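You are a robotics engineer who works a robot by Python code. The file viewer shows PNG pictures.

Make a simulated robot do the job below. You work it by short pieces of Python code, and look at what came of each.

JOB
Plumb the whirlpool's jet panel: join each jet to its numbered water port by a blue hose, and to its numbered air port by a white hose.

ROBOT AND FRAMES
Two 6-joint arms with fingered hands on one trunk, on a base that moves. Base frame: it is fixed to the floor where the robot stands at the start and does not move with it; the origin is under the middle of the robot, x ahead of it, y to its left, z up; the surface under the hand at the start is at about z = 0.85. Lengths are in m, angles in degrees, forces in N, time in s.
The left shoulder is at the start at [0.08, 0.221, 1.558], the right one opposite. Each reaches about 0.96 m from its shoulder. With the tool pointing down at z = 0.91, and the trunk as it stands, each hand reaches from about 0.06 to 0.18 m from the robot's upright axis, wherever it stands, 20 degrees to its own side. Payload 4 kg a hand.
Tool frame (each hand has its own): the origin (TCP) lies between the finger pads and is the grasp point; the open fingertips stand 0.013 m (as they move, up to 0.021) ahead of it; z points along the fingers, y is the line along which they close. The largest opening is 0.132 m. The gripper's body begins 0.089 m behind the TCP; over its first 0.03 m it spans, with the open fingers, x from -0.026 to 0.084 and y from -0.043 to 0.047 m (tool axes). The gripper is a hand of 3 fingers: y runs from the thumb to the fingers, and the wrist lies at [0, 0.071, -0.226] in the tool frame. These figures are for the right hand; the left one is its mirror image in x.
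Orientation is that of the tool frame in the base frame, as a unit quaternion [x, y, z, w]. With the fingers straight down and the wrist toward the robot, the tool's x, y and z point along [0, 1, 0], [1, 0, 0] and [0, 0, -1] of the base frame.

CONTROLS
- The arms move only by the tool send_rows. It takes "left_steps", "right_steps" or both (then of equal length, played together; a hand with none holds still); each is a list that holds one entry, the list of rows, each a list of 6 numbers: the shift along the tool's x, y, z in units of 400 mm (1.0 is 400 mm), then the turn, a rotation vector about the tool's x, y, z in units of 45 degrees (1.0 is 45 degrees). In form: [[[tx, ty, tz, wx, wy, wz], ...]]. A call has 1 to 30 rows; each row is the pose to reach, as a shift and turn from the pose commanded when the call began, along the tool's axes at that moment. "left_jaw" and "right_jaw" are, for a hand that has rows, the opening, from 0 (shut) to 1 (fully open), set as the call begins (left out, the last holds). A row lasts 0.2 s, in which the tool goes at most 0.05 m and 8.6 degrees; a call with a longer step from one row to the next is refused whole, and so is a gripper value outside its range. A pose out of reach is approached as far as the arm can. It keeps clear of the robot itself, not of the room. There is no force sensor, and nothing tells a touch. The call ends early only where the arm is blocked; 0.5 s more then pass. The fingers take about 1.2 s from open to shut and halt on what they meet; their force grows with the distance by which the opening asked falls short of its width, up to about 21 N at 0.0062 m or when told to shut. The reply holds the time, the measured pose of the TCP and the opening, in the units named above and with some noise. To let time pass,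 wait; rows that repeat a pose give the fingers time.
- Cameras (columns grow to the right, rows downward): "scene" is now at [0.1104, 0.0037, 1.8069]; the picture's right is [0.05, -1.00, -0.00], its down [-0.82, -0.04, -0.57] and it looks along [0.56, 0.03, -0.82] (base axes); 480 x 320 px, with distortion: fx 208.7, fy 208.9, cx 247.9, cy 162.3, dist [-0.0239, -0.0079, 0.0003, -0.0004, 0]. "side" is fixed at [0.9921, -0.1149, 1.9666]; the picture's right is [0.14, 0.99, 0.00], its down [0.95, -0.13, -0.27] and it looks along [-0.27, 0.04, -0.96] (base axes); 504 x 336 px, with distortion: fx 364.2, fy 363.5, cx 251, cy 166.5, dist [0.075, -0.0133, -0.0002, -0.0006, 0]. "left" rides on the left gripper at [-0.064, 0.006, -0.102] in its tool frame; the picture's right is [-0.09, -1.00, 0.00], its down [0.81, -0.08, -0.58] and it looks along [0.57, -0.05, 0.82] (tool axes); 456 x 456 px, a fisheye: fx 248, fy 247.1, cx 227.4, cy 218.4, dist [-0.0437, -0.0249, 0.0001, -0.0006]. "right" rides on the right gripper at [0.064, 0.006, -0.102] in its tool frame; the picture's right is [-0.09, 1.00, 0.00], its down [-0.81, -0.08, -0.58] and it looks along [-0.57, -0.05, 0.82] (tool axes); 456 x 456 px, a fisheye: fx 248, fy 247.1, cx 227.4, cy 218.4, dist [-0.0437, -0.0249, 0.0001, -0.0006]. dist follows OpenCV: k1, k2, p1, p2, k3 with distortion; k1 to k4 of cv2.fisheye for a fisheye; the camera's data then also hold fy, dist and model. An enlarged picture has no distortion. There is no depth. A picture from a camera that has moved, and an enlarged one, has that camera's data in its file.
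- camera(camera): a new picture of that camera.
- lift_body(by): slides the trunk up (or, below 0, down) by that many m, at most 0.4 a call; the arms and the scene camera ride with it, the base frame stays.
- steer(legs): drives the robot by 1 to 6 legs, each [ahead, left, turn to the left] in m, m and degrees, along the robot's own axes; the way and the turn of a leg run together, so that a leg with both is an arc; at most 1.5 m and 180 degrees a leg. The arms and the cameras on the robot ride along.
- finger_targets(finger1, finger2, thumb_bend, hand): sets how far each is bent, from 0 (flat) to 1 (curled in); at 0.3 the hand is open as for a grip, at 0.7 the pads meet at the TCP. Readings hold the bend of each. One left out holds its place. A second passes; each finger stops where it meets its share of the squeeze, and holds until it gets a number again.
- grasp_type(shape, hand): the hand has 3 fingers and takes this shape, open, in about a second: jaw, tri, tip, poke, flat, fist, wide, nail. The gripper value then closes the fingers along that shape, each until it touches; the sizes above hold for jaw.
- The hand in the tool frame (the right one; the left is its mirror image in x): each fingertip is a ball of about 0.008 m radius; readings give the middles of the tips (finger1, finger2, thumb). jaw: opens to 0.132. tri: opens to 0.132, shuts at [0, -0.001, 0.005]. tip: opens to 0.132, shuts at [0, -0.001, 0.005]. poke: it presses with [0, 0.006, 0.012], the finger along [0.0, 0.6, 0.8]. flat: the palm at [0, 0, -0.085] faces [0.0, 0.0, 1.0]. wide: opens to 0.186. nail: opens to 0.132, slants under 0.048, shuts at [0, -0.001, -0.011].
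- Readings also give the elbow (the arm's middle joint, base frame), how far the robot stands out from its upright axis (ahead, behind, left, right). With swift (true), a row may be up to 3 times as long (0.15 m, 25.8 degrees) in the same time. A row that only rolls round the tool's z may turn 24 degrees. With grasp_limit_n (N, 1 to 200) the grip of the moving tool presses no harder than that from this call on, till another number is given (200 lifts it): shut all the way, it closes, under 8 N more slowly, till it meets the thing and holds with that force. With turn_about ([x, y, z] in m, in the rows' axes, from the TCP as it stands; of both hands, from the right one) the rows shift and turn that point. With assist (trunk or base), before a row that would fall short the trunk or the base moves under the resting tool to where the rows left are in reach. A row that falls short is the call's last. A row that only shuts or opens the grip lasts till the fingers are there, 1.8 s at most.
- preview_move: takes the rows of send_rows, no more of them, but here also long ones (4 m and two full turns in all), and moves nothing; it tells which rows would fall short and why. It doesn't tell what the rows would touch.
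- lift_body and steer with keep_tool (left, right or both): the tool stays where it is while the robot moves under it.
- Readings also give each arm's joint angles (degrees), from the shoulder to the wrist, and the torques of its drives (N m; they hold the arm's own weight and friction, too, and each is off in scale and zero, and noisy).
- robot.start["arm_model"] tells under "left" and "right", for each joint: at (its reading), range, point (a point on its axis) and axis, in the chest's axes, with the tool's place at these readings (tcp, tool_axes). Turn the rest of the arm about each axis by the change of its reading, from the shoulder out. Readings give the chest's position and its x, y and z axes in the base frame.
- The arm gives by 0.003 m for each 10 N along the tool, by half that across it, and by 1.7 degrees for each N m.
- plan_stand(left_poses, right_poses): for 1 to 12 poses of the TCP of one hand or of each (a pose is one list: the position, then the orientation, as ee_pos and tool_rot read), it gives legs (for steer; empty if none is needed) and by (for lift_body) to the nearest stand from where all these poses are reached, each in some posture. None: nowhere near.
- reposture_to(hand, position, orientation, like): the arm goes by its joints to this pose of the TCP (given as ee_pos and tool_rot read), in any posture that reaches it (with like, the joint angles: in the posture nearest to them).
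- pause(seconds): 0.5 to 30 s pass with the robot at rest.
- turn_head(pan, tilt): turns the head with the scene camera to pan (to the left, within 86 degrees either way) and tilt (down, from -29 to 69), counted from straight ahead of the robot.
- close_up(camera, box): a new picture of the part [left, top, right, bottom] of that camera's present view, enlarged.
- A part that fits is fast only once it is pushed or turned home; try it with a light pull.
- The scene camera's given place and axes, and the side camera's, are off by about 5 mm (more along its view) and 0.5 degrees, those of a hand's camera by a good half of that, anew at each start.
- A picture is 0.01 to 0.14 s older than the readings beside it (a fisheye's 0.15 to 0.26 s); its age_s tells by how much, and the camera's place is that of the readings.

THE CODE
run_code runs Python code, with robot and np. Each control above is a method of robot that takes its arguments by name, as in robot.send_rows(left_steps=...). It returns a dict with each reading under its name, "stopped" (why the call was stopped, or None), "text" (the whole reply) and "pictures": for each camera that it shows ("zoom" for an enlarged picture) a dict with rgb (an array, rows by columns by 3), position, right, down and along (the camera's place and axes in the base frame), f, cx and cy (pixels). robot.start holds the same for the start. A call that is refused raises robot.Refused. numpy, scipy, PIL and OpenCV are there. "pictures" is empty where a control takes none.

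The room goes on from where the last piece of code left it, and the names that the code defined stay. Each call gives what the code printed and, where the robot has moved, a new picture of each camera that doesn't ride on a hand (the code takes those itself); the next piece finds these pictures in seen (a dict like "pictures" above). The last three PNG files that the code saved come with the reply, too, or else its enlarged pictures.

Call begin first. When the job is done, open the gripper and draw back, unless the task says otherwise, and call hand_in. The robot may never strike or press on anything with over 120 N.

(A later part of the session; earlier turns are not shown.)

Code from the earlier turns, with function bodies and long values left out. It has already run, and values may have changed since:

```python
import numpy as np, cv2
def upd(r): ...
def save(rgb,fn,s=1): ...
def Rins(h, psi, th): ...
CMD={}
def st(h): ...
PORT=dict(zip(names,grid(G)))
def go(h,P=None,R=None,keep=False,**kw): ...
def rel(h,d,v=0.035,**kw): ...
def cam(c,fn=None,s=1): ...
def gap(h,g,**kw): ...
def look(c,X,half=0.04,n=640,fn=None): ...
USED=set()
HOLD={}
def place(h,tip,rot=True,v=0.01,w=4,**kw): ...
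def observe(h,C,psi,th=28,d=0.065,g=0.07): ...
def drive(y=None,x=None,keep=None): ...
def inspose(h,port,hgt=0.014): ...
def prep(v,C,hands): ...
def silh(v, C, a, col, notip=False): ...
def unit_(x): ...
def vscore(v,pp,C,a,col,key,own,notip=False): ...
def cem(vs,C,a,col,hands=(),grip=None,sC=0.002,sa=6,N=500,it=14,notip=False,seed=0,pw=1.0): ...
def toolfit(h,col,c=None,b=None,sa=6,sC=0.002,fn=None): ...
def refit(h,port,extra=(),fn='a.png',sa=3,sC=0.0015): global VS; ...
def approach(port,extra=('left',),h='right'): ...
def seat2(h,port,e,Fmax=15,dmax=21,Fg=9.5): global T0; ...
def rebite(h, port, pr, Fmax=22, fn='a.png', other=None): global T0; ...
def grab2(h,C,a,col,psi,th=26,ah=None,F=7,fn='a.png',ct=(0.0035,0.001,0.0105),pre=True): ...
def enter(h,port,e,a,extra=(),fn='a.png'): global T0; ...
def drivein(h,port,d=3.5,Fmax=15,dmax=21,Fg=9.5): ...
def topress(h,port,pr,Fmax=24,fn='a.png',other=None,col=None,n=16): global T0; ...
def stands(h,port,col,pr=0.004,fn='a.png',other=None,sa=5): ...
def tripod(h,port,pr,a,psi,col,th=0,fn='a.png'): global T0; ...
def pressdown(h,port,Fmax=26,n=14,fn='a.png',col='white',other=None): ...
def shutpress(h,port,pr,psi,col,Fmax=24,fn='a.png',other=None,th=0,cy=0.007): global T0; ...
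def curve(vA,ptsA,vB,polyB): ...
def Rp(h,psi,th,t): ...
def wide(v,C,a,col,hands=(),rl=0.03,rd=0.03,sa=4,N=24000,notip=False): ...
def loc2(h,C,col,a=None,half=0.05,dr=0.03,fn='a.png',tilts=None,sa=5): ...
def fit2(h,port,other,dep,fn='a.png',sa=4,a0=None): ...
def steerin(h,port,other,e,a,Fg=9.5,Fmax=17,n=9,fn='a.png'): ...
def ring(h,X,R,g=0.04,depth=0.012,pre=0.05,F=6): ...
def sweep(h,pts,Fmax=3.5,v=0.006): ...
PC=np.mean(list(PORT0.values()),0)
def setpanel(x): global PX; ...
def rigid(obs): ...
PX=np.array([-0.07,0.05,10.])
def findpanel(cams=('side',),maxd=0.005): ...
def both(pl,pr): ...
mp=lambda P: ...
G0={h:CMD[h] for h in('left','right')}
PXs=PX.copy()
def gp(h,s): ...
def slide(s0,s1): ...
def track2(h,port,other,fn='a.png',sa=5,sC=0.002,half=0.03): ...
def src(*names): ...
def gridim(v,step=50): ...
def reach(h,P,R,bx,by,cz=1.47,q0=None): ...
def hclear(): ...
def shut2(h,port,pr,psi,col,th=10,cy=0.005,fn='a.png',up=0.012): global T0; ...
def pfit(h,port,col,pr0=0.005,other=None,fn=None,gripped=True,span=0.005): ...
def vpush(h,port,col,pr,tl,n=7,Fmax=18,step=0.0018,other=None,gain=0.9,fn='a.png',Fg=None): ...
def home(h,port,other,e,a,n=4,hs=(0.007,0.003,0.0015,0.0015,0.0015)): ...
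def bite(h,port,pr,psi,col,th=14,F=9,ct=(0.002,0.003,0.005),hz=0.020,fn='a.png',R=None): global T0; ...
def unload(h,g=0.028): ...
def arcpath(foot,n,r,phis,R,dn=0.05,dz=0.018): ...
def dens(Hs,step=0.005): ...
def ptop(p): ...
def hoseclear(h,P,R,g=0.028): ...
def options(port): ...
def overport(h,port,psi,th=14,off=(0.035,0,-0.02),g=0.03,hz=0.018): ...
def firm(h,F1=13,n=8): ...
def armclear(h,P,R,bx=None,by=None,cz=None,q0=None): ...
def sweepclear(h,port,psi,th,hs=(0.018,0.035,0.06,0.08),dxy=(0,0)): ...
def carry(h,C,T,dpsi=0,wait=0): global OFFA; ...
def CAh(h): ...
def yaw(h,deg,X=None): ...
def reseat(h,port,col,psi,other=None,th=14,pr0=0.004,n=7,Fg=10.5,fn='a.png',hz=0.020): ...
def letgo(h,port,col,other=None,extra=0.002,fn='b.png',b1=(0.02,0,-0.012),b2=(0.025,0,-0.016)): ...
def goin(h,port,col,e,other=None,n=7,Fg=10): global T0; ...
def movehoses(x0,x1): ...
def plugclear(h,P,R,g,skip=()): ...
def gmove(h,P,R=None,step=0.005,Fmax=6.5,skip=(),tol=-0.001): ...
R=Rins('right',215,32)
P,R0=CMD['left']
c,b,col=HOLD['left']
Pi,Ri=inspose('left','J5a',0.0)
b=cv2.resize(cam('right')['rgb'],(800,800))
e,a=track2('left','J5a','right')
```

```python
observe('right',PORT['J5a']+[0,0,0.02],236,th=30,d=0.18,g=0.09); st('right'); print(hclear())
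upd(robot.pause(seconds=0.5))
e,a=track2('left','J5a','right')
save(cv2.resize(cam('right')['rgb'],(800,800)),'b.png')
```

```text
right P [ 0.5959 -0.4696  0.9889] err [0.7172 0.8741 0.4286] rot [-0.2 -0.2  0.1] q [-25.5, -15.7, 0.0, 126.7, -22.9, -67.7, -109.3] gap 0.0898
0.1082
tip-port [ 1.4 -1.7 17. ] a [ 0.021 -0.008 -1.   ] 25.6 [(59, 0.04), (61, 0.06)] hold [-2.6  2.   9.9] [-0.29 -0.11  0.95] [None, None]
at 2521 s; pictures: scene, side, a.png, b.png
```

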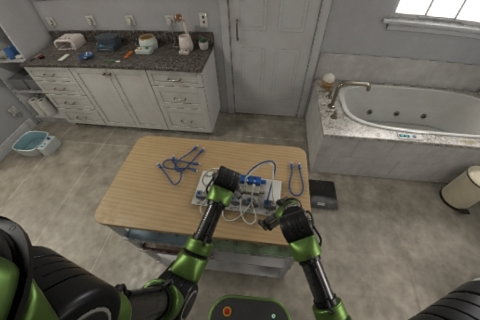

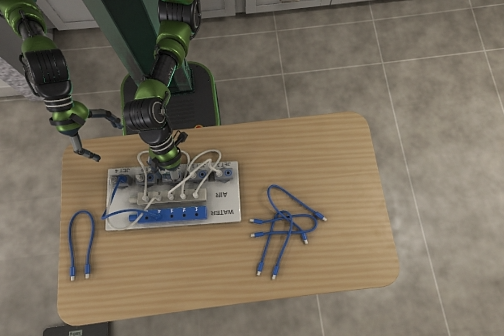

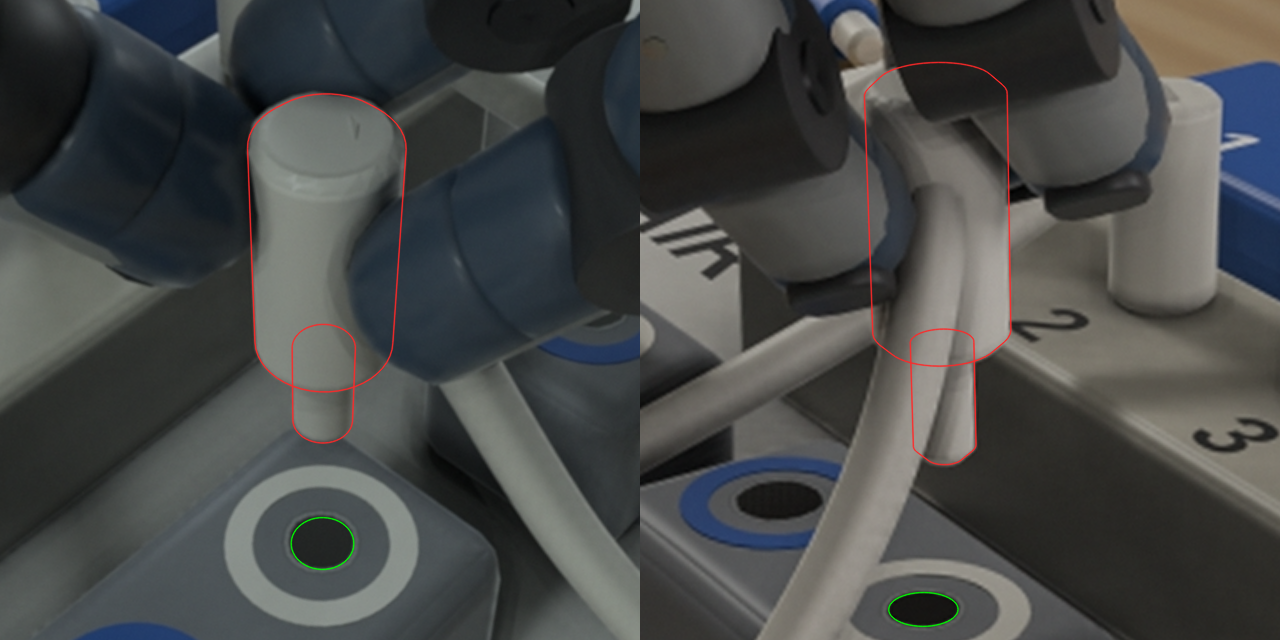

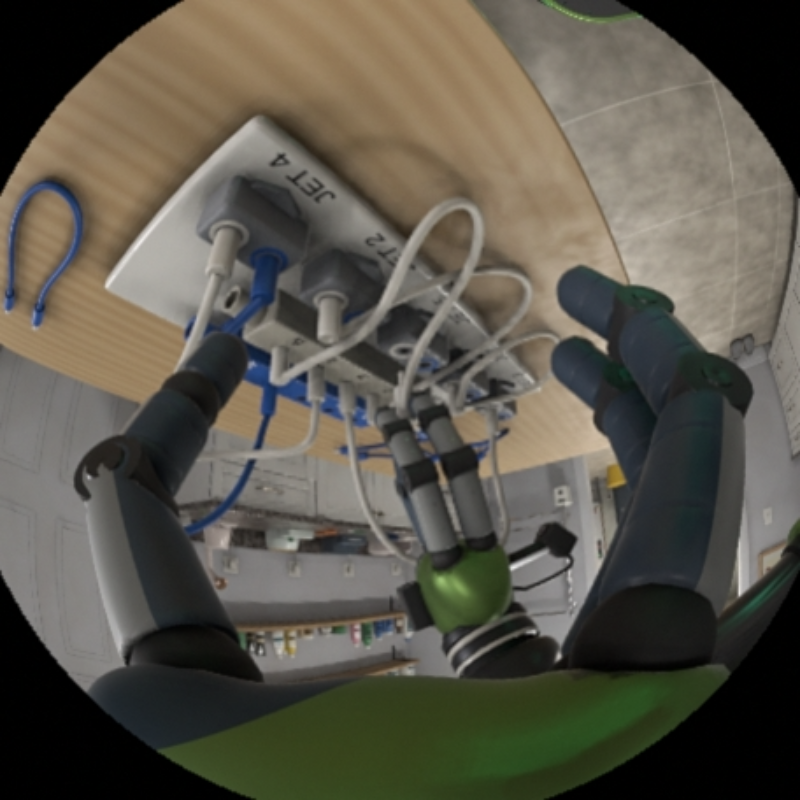

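```python
e,a=home('left','J5a','right',e,a,n=4)
```

```text
tip-port [-0.4 -0.4  7.6] a [ 0.021 -0.024 -0.999] 23.0 [(60, 0.03), (61, 0.06)] hold [-3.4  2.3  9. ] [-0.28 -0.1   0.96] [([0.1, 0.1], 0.43), ([0.3, 0.1], 0.59)]
tip-port [-0.3  0.1  2.1] a [-0.011 -0.033 -0.999] 27.4 [(57, 0.08), (61, 0.07)] hold [-4.3  1.5  9.6] [-0.26 -0.07  0.96] [([0.0, 0.1], 0.39), ([-0.6, -0.5], 0.48)]
at 2524 s; pictures: scene, side, a.png
```

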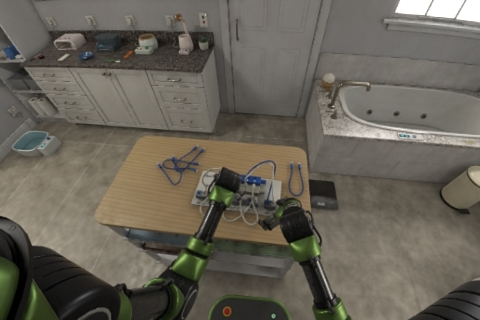

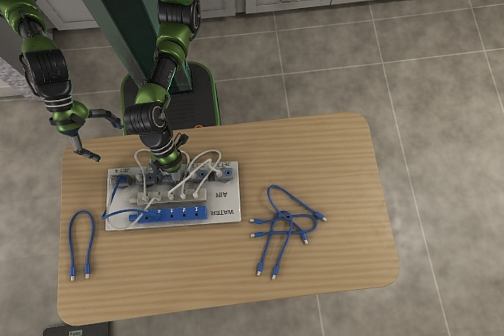

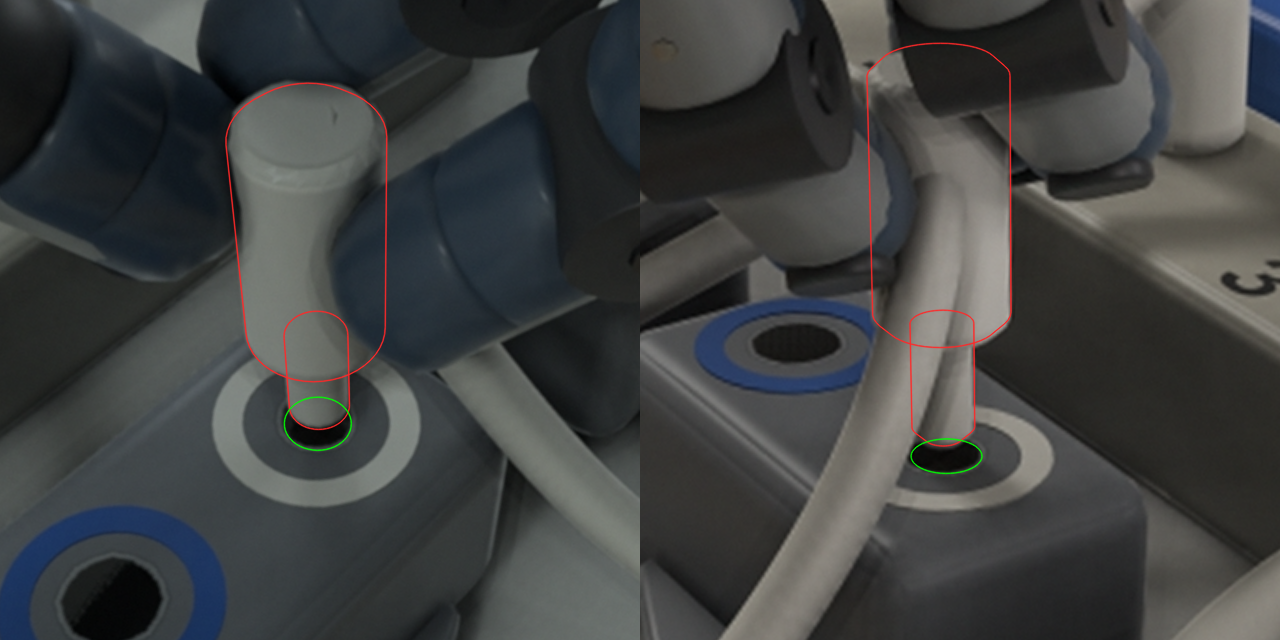

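```python
pr,tl=goin('left','J5a','white',e,'right',n=7,Fg=10.5)
```

```text
F [-0.7 -0.1  3.6]
entered 10.0 [0.7 1.7] 12
pr 8.3 lean [-0.6 -0. ] sc 14 F [-1.2  0.5  6. ] err [-0.2 -0.3  4. ] [[-13.0, 10.0, 5.0], [11.0, 0.0, 4.0], [0.0, -11.0, 3.0]]
pr 6.8 lean [0.5 0.3] sc 13 F [-1.2  1.1  9.7] err [1.5 0.5 5.1] [[-13.0, 10.0, 5.0], [11.0, 0.0, 4.0], [0.0, -11.0, 3.0]]
pr 5.8 lean [1.6 0.5] sc 13 F [-1.5  1.1 11.7] err [1.  1.1 5.9] [[-13.0, 10.0, 5.0], [11.0, 0.0, 4.0], [-0.0, -10.0, 2.0]]
pr 5.0 lean [ 1.  -0.2] sc 13 F [-1.   1.6 15.9] err [ 1.8 -0.   8.5] [[-11.0, 10.0, 4.0], [11.0, 0.0, 4.0], [-0.0, -10.0, 2.0]]
pr 4.3 lean [ 2.4 -1. ] sc 12 F [-1.4  2.  18.2] err [2.3 0.1 8.7] [[-11.0, 10.0, 4.0], [11.0, 0.0, 4.0], [-0.0, -10.0, 2.0]]
at 2530 s; pictures: scene, side, b.png, a.png
```

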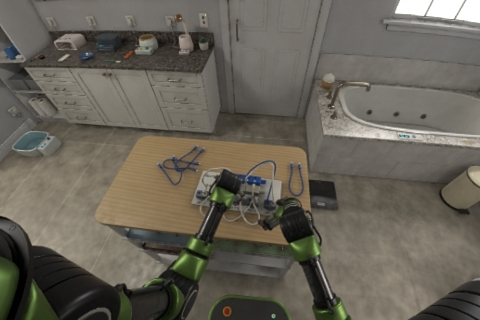

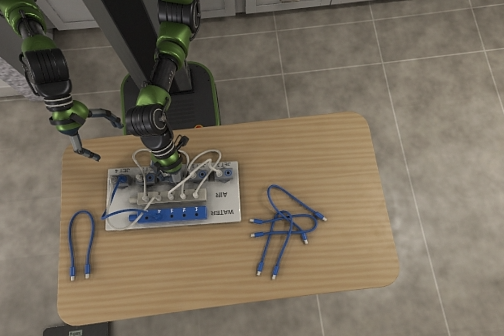

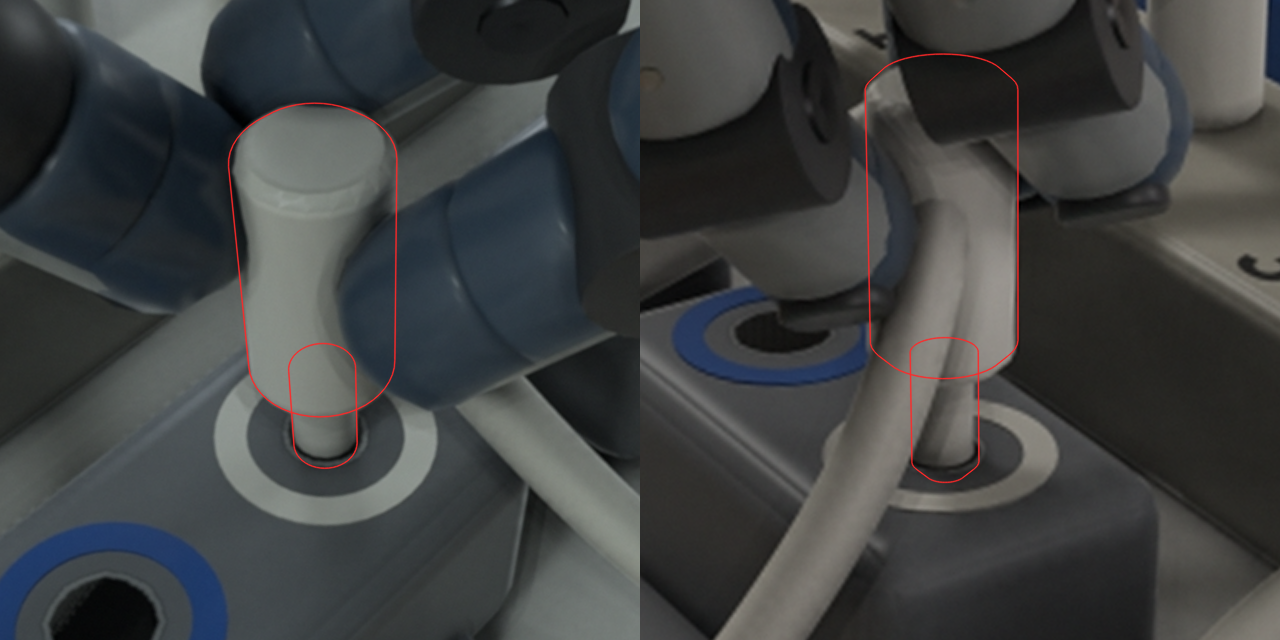

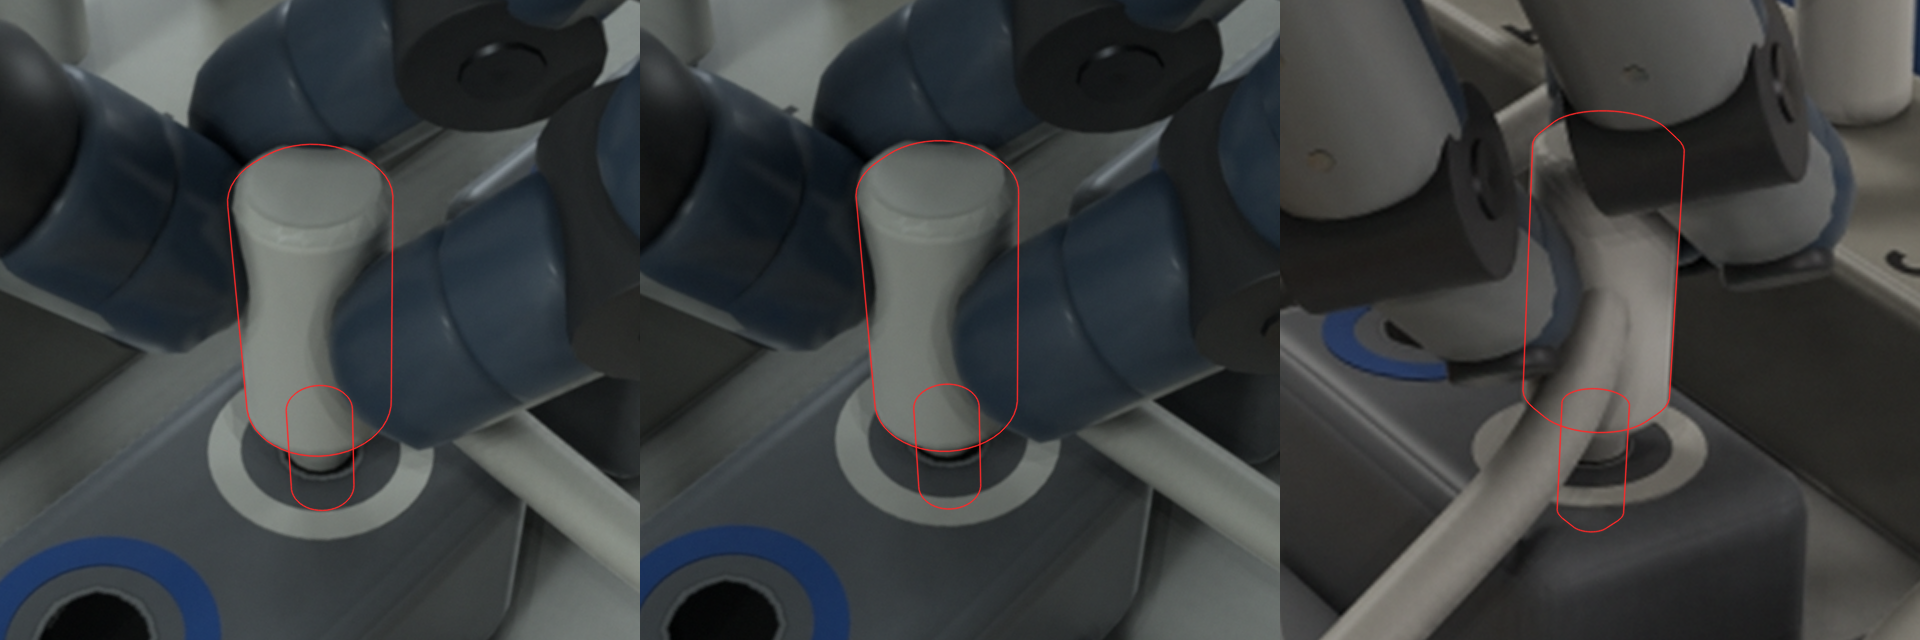

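```python
USED.add('J5a'); unload('left'); rel('left',[0,0,0.004],v=0.003)
pr,tl,sc,im,_,_=pfit('left','J5a','white',0.004,'right',fn='b.png',gripped=False); print('stands %.1f'%(pr*1000),tl.round(1),round(sc))
```

```text
unloaded -0.0 [[-12.0, 22.0, 5.0], [12.0, 22.0, 5.0], [0.0, -23.0, 3.0]]
stands 3.0 [-0.1 -1.4] 18
at 2535 s; pictures: scene, side, b.png
```

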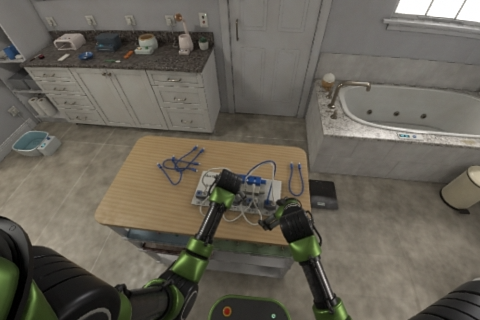

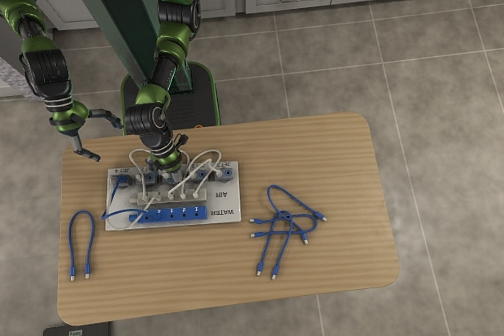

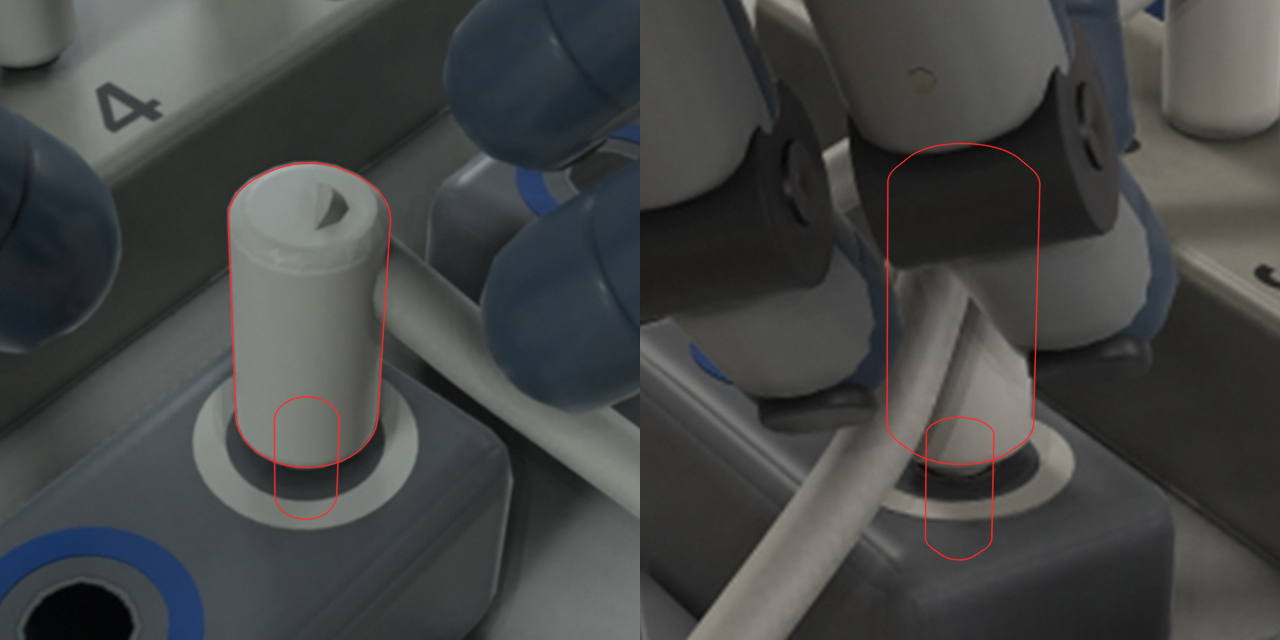

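```python
bite('left','J5a',pr,131,'white',th=14,fn=None,hz=0.020)
pr,tl,sc,im,_,_=pfit('left','J5a','white',pr,'right'); print('bitten %.1f'%(pr*1000),tl.round(1),round(sc))
pr,tl=vpush('left','J5a','white',pr,tl,n=7,Fmax=19,step=0.0028,other='right',gain=0.8,Fg=10.5)
```

```text
servo [0.1 0.2 0.3] 4
[[-12.3, 10.9, 6.5], [11.6, 0.3, 3.6], [-0.3, -11.6, 3.8]] [-1.7 -0.5  0.5]
bitten 2.6 [-0.6  0.1] 11
pr 2.9 lean [0.  0.8] sc 12 F [-1.9  0.5  6.1] err [-0.2 -0.2  2.5] [[-12.0, 11.0, 6.0], [12.0, -1.0, 3.0], [-0.0, -11.0, 4.0]]
pr 2.9 lean [-1.7 -2.4] sc 16 F [-3.5  1.1 13.3] err [ 0.9 -0.9  4.3] [[-12.0, 11.0, 6.0], [12.0, -2.0, 3.0], [0.0, -12.0, 3.0]]
pr 1.4 lean [ 0.6 -1.8] sc 15 F [-5.1  0.7 16.3] err [ 1.2 -1.1  6.7] [[-12.0, 11.0, 6.0], [12.0, -2.0, 3.0], [0.0, -10.0, 3.0]]
pr 0.9 lean [ 0.4 -0.9] sc 13 F [-5.5 -0.3 17.3] err [ 0.3 -0.9  8.5] [[-12.0, 12.0, 6.0], [12.0, -2.0, 3.0], [0.0, -10.0, 3.0]]
pr 0.0 lean [-0.  -0.3] sc 14 F [-5.5 -0.1 21.1] err [ 1.1 -2.   9.1] [[-13.0, 10.0, 7.0], [12.0, -2.0, 3.0], [0.0, -10.0, 3.0]]
at 2543 s; pictures: scene, side, a.png
```

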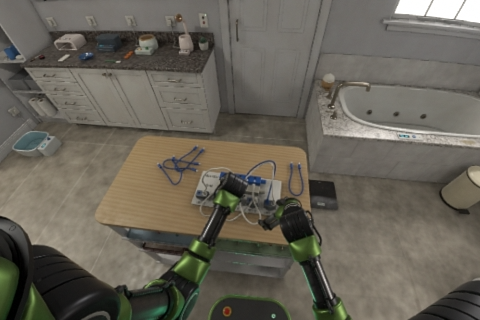

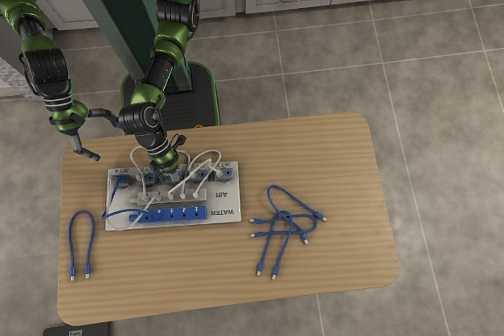

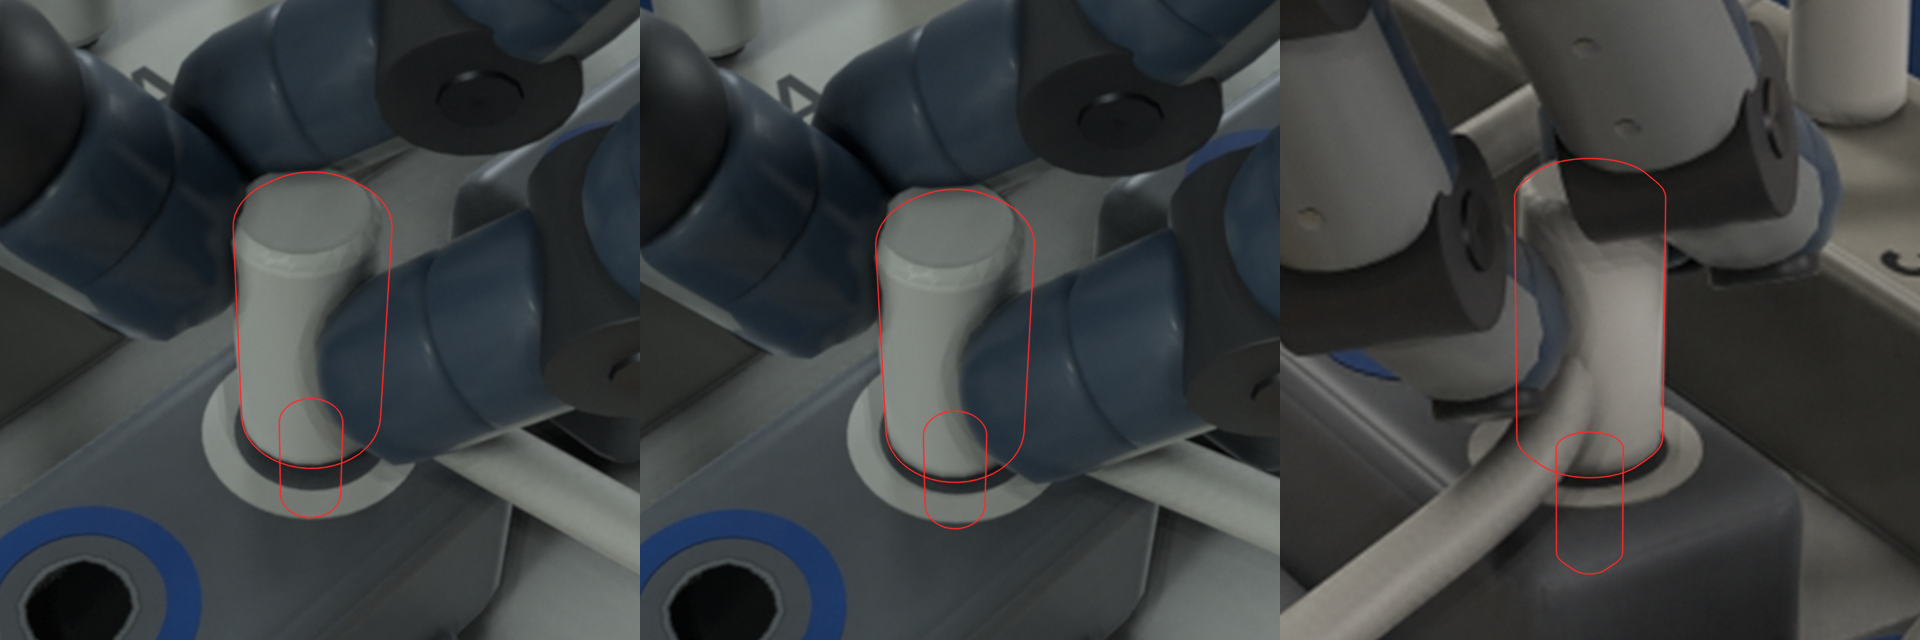

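```python
unload('left')
gmove('left',CMD['left'][0]+[0,0,0.022],skip=('J5a',))
pr,tl,sc,im,_,_=pfit('left','J5a','white',0.002,'right',fn='b.png',gripped=False); print('stands %.1f'%(pr*1000),tl.round(1),round(sc))
```

```text
unloaded 1.8 [[-12.0, 22.0, 5.0], [12.0, 22.0, 6.0], [-0.0, -22.0, 4.0]]
stands 1.2 [1.8 0.7] 22
at 2550 s; pictures: scene, side, b.png
```

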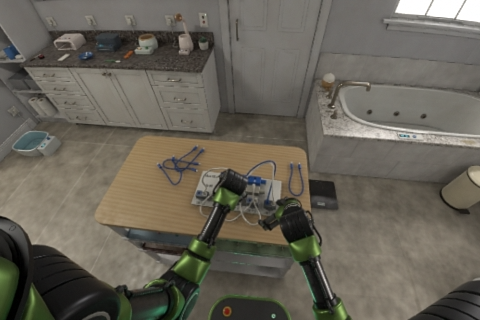

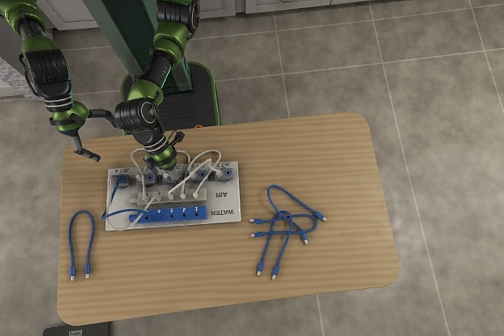

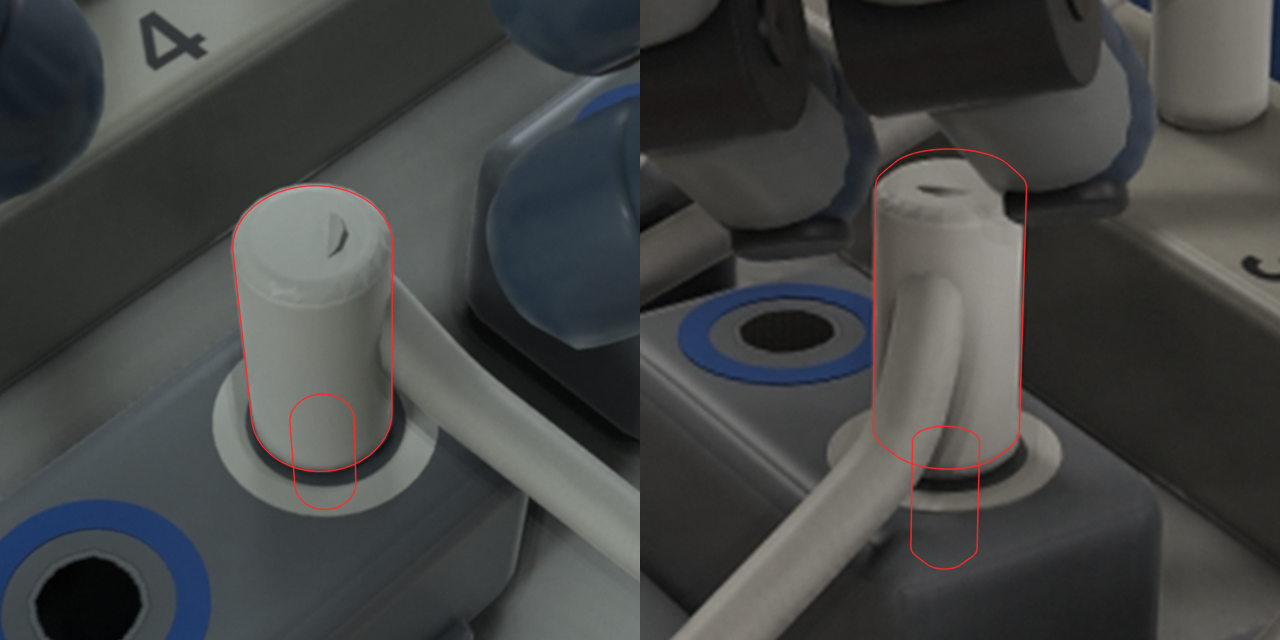

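```python
gmove('left',CMD['left'][0]+[-0.02,0,0.03]); gmove('left',CMD['left'][0]+[-0.07,0.0,0.05],step=0.012)
for h in G0: print(h,G0[h][0],G0[h][1].round(2))
print(PXs,PC,PX)
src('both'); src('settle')
look('side',[0.72,-0.34,0.9],0.25,1000,'b.png')
```

```text
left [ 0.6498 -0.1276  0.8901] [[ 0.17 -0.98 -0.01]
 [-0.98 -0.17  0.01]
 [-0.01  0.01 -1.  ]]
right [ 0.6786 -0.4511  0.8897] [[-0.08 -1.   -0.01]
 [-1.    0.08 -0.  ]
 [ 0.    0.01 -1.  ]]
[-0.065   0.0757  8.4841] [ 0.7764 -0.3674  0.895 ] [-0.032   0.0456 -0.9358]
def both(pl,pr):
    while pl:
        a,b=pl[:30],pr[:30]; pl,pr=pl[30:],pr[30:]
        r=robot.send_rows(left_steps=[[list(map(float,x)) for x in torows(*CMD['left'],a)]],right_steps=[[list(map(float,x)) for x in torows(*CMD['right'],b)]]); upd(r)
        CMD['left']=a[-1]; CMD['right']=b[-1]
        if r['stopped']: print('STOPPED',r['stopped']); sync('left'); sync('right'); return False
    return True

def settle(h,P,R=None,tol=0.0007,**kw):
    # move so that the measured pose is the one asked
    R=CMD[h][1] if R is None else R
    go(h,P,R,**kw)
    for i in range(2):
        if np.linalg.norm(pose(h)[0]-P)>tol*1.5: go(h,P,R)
at 2562 s; pictures: scene, side, b.png
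```

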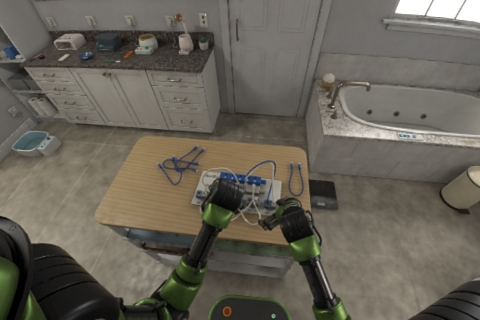

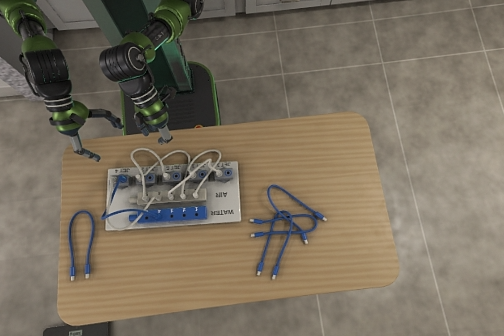

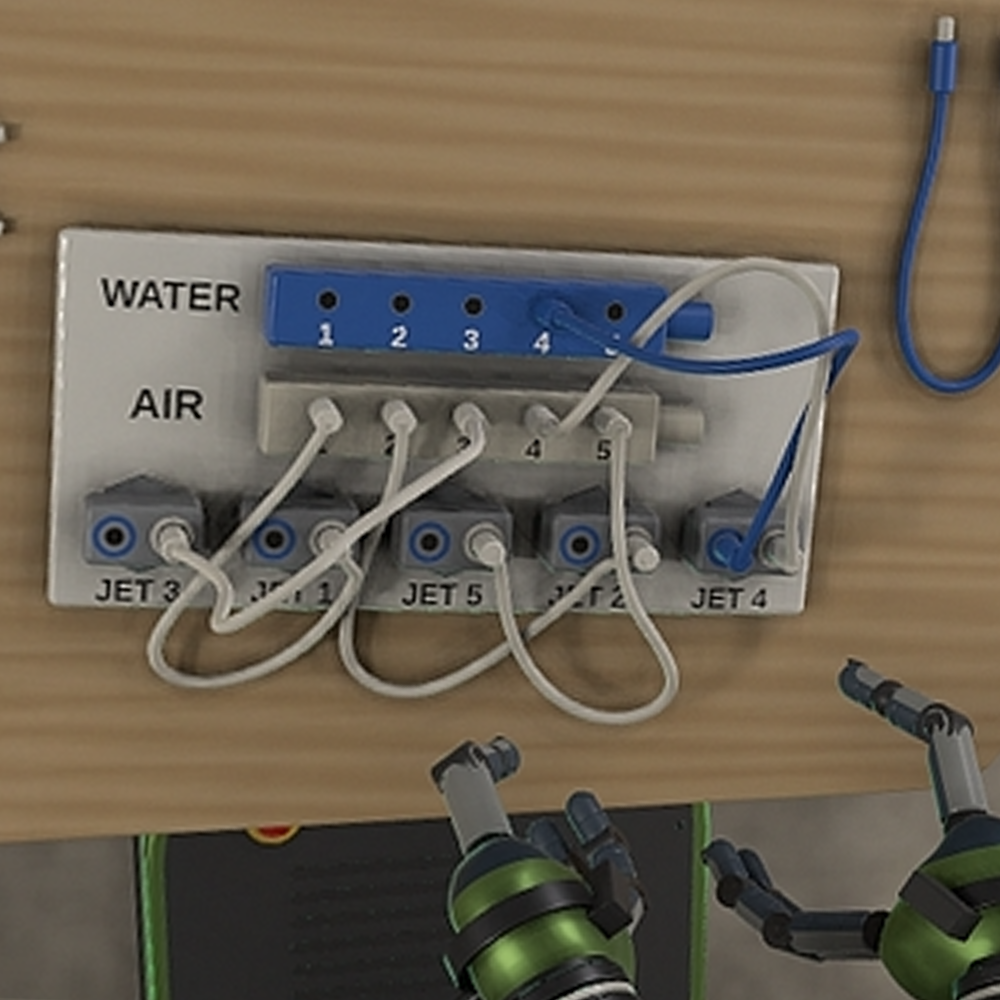

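```python
findpanel(('side',))
GL=PORT['J3w']+[0,-0.004,-0.006]; GR=PORT['J4a']+[0,0.006,-0.006]
d=np.array([-PX[0],-PX[1],0])
for by in (-0.30,-0.34,-0.38):
  for psi,th in ((86,20),(92,20),(98,20),(92,30)):
    R=Rins('left',psi,th); print(by,'L',psi,th,reach('left',GL,R,0.15,by,q0=[0,0,0,100,0,-70,-150]),reach('left',GL+d,R,0.15,by,q0=[0,0,0,100,0,-70,-150])[1:],hoseclear('left',GL,R,0.055))
  for psi,th in ((266,25),(260,25),(260,35)):
    R=Rins('right',psi,th); print(by,'R',psi,th,reach('right',GR,R,0.15,by,q0=[0,0,0,100,0,-70,-150]),reach('right',GR+d,R,0.15,by,q0=[0,0,0,100,0,-70,-150])[1:],hoseclear('right',GR,R,0.055))
```

```text
panel [-0.032   0.0455 -0.9433] 0.04 8 ['J2w', 'J5w', 'J1w', 'J3w', 'W5', 'W3', 'W2', 'W1']
-0.3 L 86 20 (array([   1.,    6.,    0.,   90.,   22.,  -58., -172.]), np.float64(0.0608), 0) (np.float64(0.0282), 0) {'B4': 205, 'W3': 38, 'W4': 194, 'plug': 24}
-0.3 L 92 20 (array([   0.,    5.,    0.,   92.,   17.,  -56., -172.]), np.float64(0.0173), 0) (np.float64(0.0), 3) {'B4': 210, 'W3': 36, 'W4': 198, 'plug': 21}
-0.3 L 98 20 (array([  -1.,    4.,    0.,   93.,   11.,  -54., -167.]), np.float64(0.0), 5) (np.float64(0.0), 12) {'B4': 215, 'W3': 34, 'W4': 197, 'plug': 19}
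-0.3 L 92 30 (array([   5.,    5.,    0.,   89.,   31.,  -55., -172.]), np.float64(0.049), 0) (np.float64(0.0154), 0) {'B4': 211, 'W3': 35, 'W4': 198, 'plug': 21}
-0.3 R 266 25 (array([   8.,    1.,    0.,   95.,   26.,  -57., -172.]), np.float64(0.0489), 0) (np.float64(0.0838), 0) {'B4': 37, 'W3': 158, 'W4': 33, 'plug': 24}
-0.3 R 260 25 (array([   7.,   -1.,    0.,   97.,   20.,  -54., -172.]), np.float64(0.0053), 0) (np.float64(0.0429), 0) {'B4': 37, 'W3': 163, 'W4': 34, 'plug': 21}
-0.3 R 260 35 (array([  12.,   -1.,    0.,   93.,   35.,  -53., -172.]), np.float64(0.0423), 0) (np.float64(0.0749), 0) {'B4': 36, 'W3': 162, 'W4': 38, 'plug': 21}
-0.34 L 86 20 (array([   7.,    7.,    0.,   89.,   26.,  -60., -172.]), np.float64(0.0926), 0) (np.float64(0.0595), 0) {'B4': 205, 'W3': 38, 'W4': 194, 'plug': 24}
-0.34 L 92 20 (array([   6.,    5.,    0.,   91.,   21.,  -57., -172.]), np.float64(0.0516), 0) (np.float64(0.0151), 0) {'B4': 210, 'W3': 36, 'W4': 198, 'plug': 21}
-0.34 L 98 20 (array([   5.,    4.,    0.,   93.,   16.,  -55., -172.]), np.float64(0.0075), 0) (np.float64(0.0), 6) {'B4': 215, 'W3': 34, 'W4': 197, 'plug': 19}
-0.34 L 92 30 (array([  11.,    6.,    0.,   88.,   34.,  -58., -172.]), np.float64(0.0801), 0) (np.float64(0.0471), 0) {'B4': 211, 'W3': 35, 'W4': 198, 'plug': 21}
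-0.34 R 266 25 (array([   2.,    0.,    0.,   95.,   21.,  -55., -172.]), np.float64(0.0129), 0) (np.float64(0.0524), 0) {'B4': 37, 'W3': 158, 'W4': 33, 'plug': 24}
-0.34 R 260 25 (array([   0.,   -1.,    0.,   97.,   16.,  -52., -166.]), np.float64(0.0), 6) (np.float64(0.0087), 0) {'B4': 37, 'W3': 163, 'W4': 34, 'plug': 21}
-0.34 R 260 35 (array([   6.,   -2.,    0.,   94.,   30.,  -50., -172.]), np.float64(0.0065), 0) (np.float64(0.0444), 0) {'B4': 36, 'W3': 162, 'W4': 38, 'plug': 21}
-0.38 L 86 20 (array([  12.,    8.,    0.,   88.,   29.,  -62., -172.]), np.float64(0.1226), 0) (np.float64(0.0899), 0) {'B4': 205, 'W3': 38, 'W4': 194, 'plug': 24}
-0.38 L 92 20 (array([  11.,    6.,    0.,   90.,   25.,  -59., -172.]), np.float64(0.0841), 0) (np.float64(0.0477), 0) {'B4': 210, 'W3': 36, 'W4': 198, 'plug': 21}
-0.38 L 98 20 (array([  10.,    5.,    0.,   92.,   20.,  -57., -172.]), np.float64(0.0424), 0) (np.float64(0.0027), 0) {'B4': 215, 'W3': 34, 'W4': 197, 'plug': 19}
-0.38 L 92 30 (array([  16.,    8.,    0.,   85.,   37.,  -61., -172.]), np.float64(0.1088), 0) (np.float64(0.0771), 0) {'B4': 211, 'W3': 35, 'W4': 198, 'plug': 21}
-0.38 R 266 25 (array([  -4.,    0.,    0.,   95.,   17.,  -53., -167.]), np.float64(0.0), 5) (np.float64(0.0189), 0) {'B4': 37, 'W3': 158, 'W4': 33, 'plug': 24}
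-0.38 R 260 25 (array([  -6.,   -1.,    0.,   97.,   10.,  -51., -158.]), np.float64(0.0), 14) (np.float64(0.0), 5) {'B4': 37, 'W3': 163, 'W4': 34, 'plug': 21}
-0.38 R 260 35 (array([  -1.,   -2.,    0.,   95.,   25.,  -47., -166.]), np.float64(0.0), 6) (np.float64(0.0109), 0) {'B4': 36, 'W3': 162, 'W4': 38, 'plug': 21}
at 2562 s; pictures: 5902_zoom.png, 5905_zoom.png, 5908_zoom.png
```

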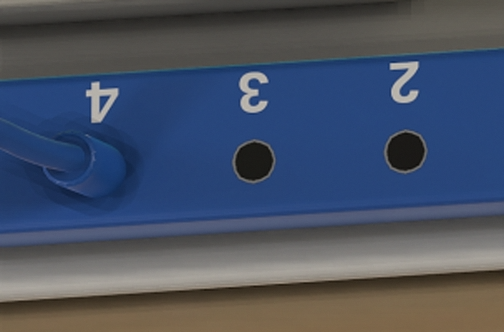

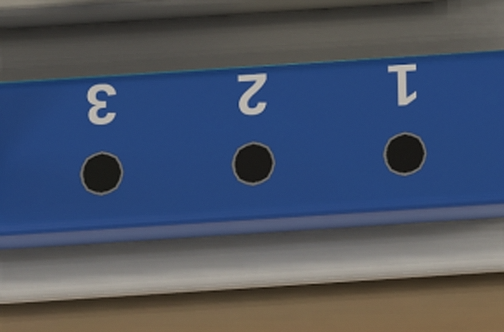

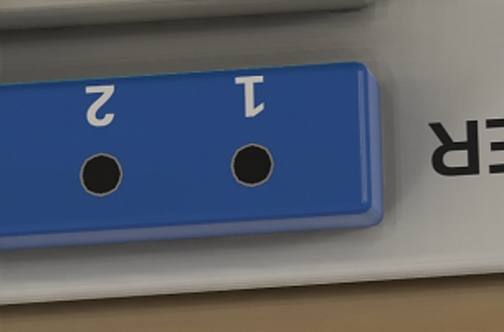

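```python
RL=Rins('left',100,10); RR=Rins('right',256,15)
for P in (GL,GL+d): print(reach('left',P,RL,0.15,-0.33,q0=[0,0,0,100,0,-70,-150]),hoseclear('left',GL,RL,0.055))
for P in (GR,GR+d): print(reach('right',P,RR,0.15,-0.33,q0=[0,0,0,100,0,-70,-150]),hoseclear('right',GR,RR,0.055))
go('right',[0.58,-0.56,1.03],Rins('right',250,20),v=0.03)
go('left',[0.56,-0.29,1.10],Rins('left',115,12),v=0.03)
drive(-0.33)
st('left'); st('right')
print([ (z,hoseclear('left',GL+[0,0.03,z],RL,0.055)['W3']) for z in (0.03,0.06,0.1,0.15,0.2)])
print([ (z,hoseclear('right',GR+[0,-0.03,z],RR,0.055)) for z in (0.03,0.06,0.1,0.15,0.2)])
```

```text
(array([  -2.,    4.,    0.,   94.,   -1.,  -57., -164.]), np.float64(0.0), 8) {'B4': 215, 'W3': 22, 'W4': 197, 'plug': 19}
(array([  -8.,   10.,    0.,   87.,   -5.,  -56., -157.]), np.float64(0.0), 15) {'B4': 215, 'W3': 22, 'W4': 197, 'plug': 19}
(array([  -4.,   -0.,    0.,   98.,   -1.,  -56., -156.]), np.float64(0.0001), 16) {'B4': 36, 'W3': 165, 'W4': 23, 'plug': 21}
(array([   2.,    4.,    0.,   93.,    4.,  -55., -164.]), np.float64(0.0), 8) {'B4': 36, 'W3': 165, 'W4': 23, 'plug': 21}
drive None [0.1491, -0.3341, 0.0]
left P [ 0.5595 -0.2064  1.1029] err [0. 0. 0.] rot [0. 0. 0.] q [-18.4, -5.6, 0.0, 144.2, -19.6, -100.2, -142.5] gap 0.0278
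right P [ 0.5776 -0.4781  1.0323] err [0. 0. 0.] rot [0. 0. 0.] q [-5.9, -14.4, 0.0, 136.2, -2.4, -78.0, -147.0] gap 0.0898
[(0.03, 36), (0.06, 40), (0.1, 42), (0.15, 46), (0.2, 67)]
[(0.03, {'B4': 36, 'W3': 190, 'W4': 23, 'plug': 17}), (0.06, {'B4': 42, 'W3': 191, 'W4': 31, 'plug': 30}), (0.1, {'B4': 58, 'W3': 195, 'W4': 44, 'plug': 64}), (0.15, {'B4': 80, 'W3': 208, 'W4': 52, 'plug': 109}), (0.2, {'B4': 105, 'W3': 225, 'W4': 70, 'plug': 157})]
at 2566 s; pictures: scene, side
```

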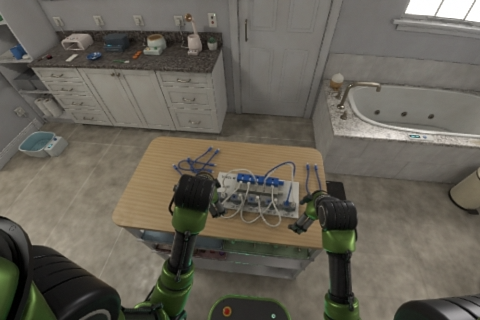

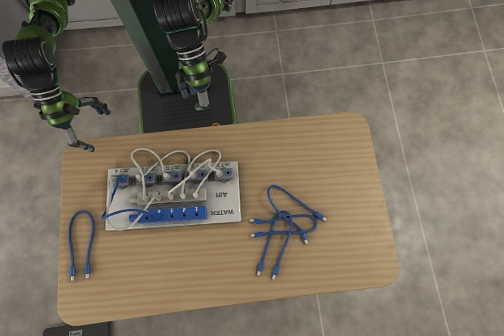

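```python
gap('left',0.058,grasp_limit_n=21); gap('right',0.058,grasp_limit_n=21)
go('left',[0.60,-0.09,1.08],RL,v=0.04); go('left',GL+[0,0.05,0.10],RL,v=0.03); go('left',GL+[0,0.035,0.025],RL,v=0.02)
go('right',[0.60,-0.56,1.02],RR,v=0.03); go('right',GR+[0,-0.06,0.08],RR,v=0.03); go('right',GR+[0,-0.04,0.02],RR,v=0.02)
st('left'); st('right')
a=look('left',GL,0.07,600)['rgb']; b=look('right',GR,0.07,600)['rgb']; c=look('side',[0.72,-0.32,0.9],0.27,600)['rgb']; save(np.hstack([a,b,c]),'a.png')
```

```text
Traceback (most recent call last):
  File "code358", line 2, in <module>
    go('left',[0.60,-0.09,1.08],RL,v=0.04); go('left',GL+[0,0.05,0.10],RL,v=0.03); go('left',GL+[0,0.035,0.025],RL,v=0.02)
    ~~^^^^^^^^^^^^^^^^^^^^^^^^^^^^^^^^^^^^
  File "code17", line 5, in go
    return _go(h,P,R,**kw)
  File "code10", line 7, in go
    if not ok: raise Short('model says unreachable %s'%q.round())
               ^^^^^^^^^^^^^^^^^^^^^^^^^^^^^^^^^^^^^^^^^^^^^^^^^^
Short: model says unreachable [   9.   -2.    0.  135.    7.  -93. -172.]
at 2569 s; pictures: scene, side
```

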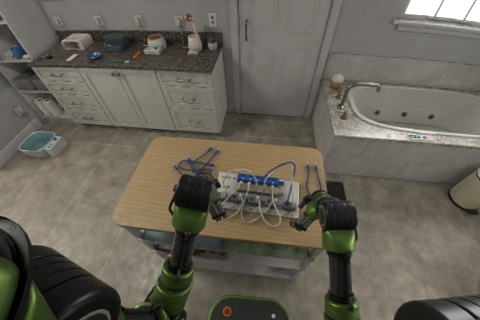

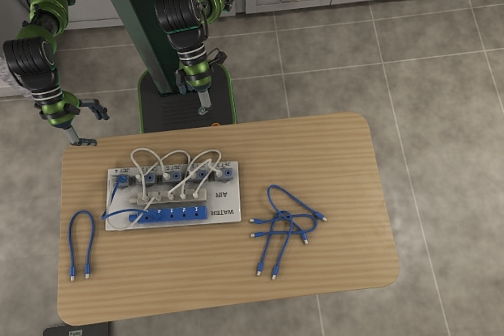

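```python
R1=Rins('left',108,10); R2=Rins('right',250,15)
go('left',[0.60,-0.10,1.08],R1,v=0.04); go('left',GL+[0,0.04,0.10],R1,v=0.03); go('left',GL+[0,0.03,0.025],Rins('left',102,10),v=0.02)
go('right',[0.60,-0.545,1.02],R2,v=0.03); go('right',GR+[0,-0.055,0.08],R2,v=0.03); go('right',GR+[0,-0.035,0.02],RR,v=0.02)
st('left'); st('right')
a=look('left',GL,0.07,600)['rgb']; b=look('right',GR,0.07,600)['rgb']; c=look('side',[0.72,-0.32,0.9],0.27,600)['rgb']; save(np.hstack([a,b,c]),'a.png')
```

```text
left P [ 0.7115 -0.1255  0.9128] err [ 0.8598 -2.5306 -1.0872] rot [-0.1  0.1 -0. ] q [1.7, 3.3, 0.0, 99.7, 1.2, -61.9, -166.2] gap 0.0575
right P [ 0.683  -0.5183  0.9091] err [-2.3604 -1.2717  0.2128] rot [-0.  -0.   0.1] q [0.8, -2.0, 0.0, 104.1, 3.2, -59.8, -162.0] gap 0.0576
at 2577 s; pictures: scene, side, a.png
```

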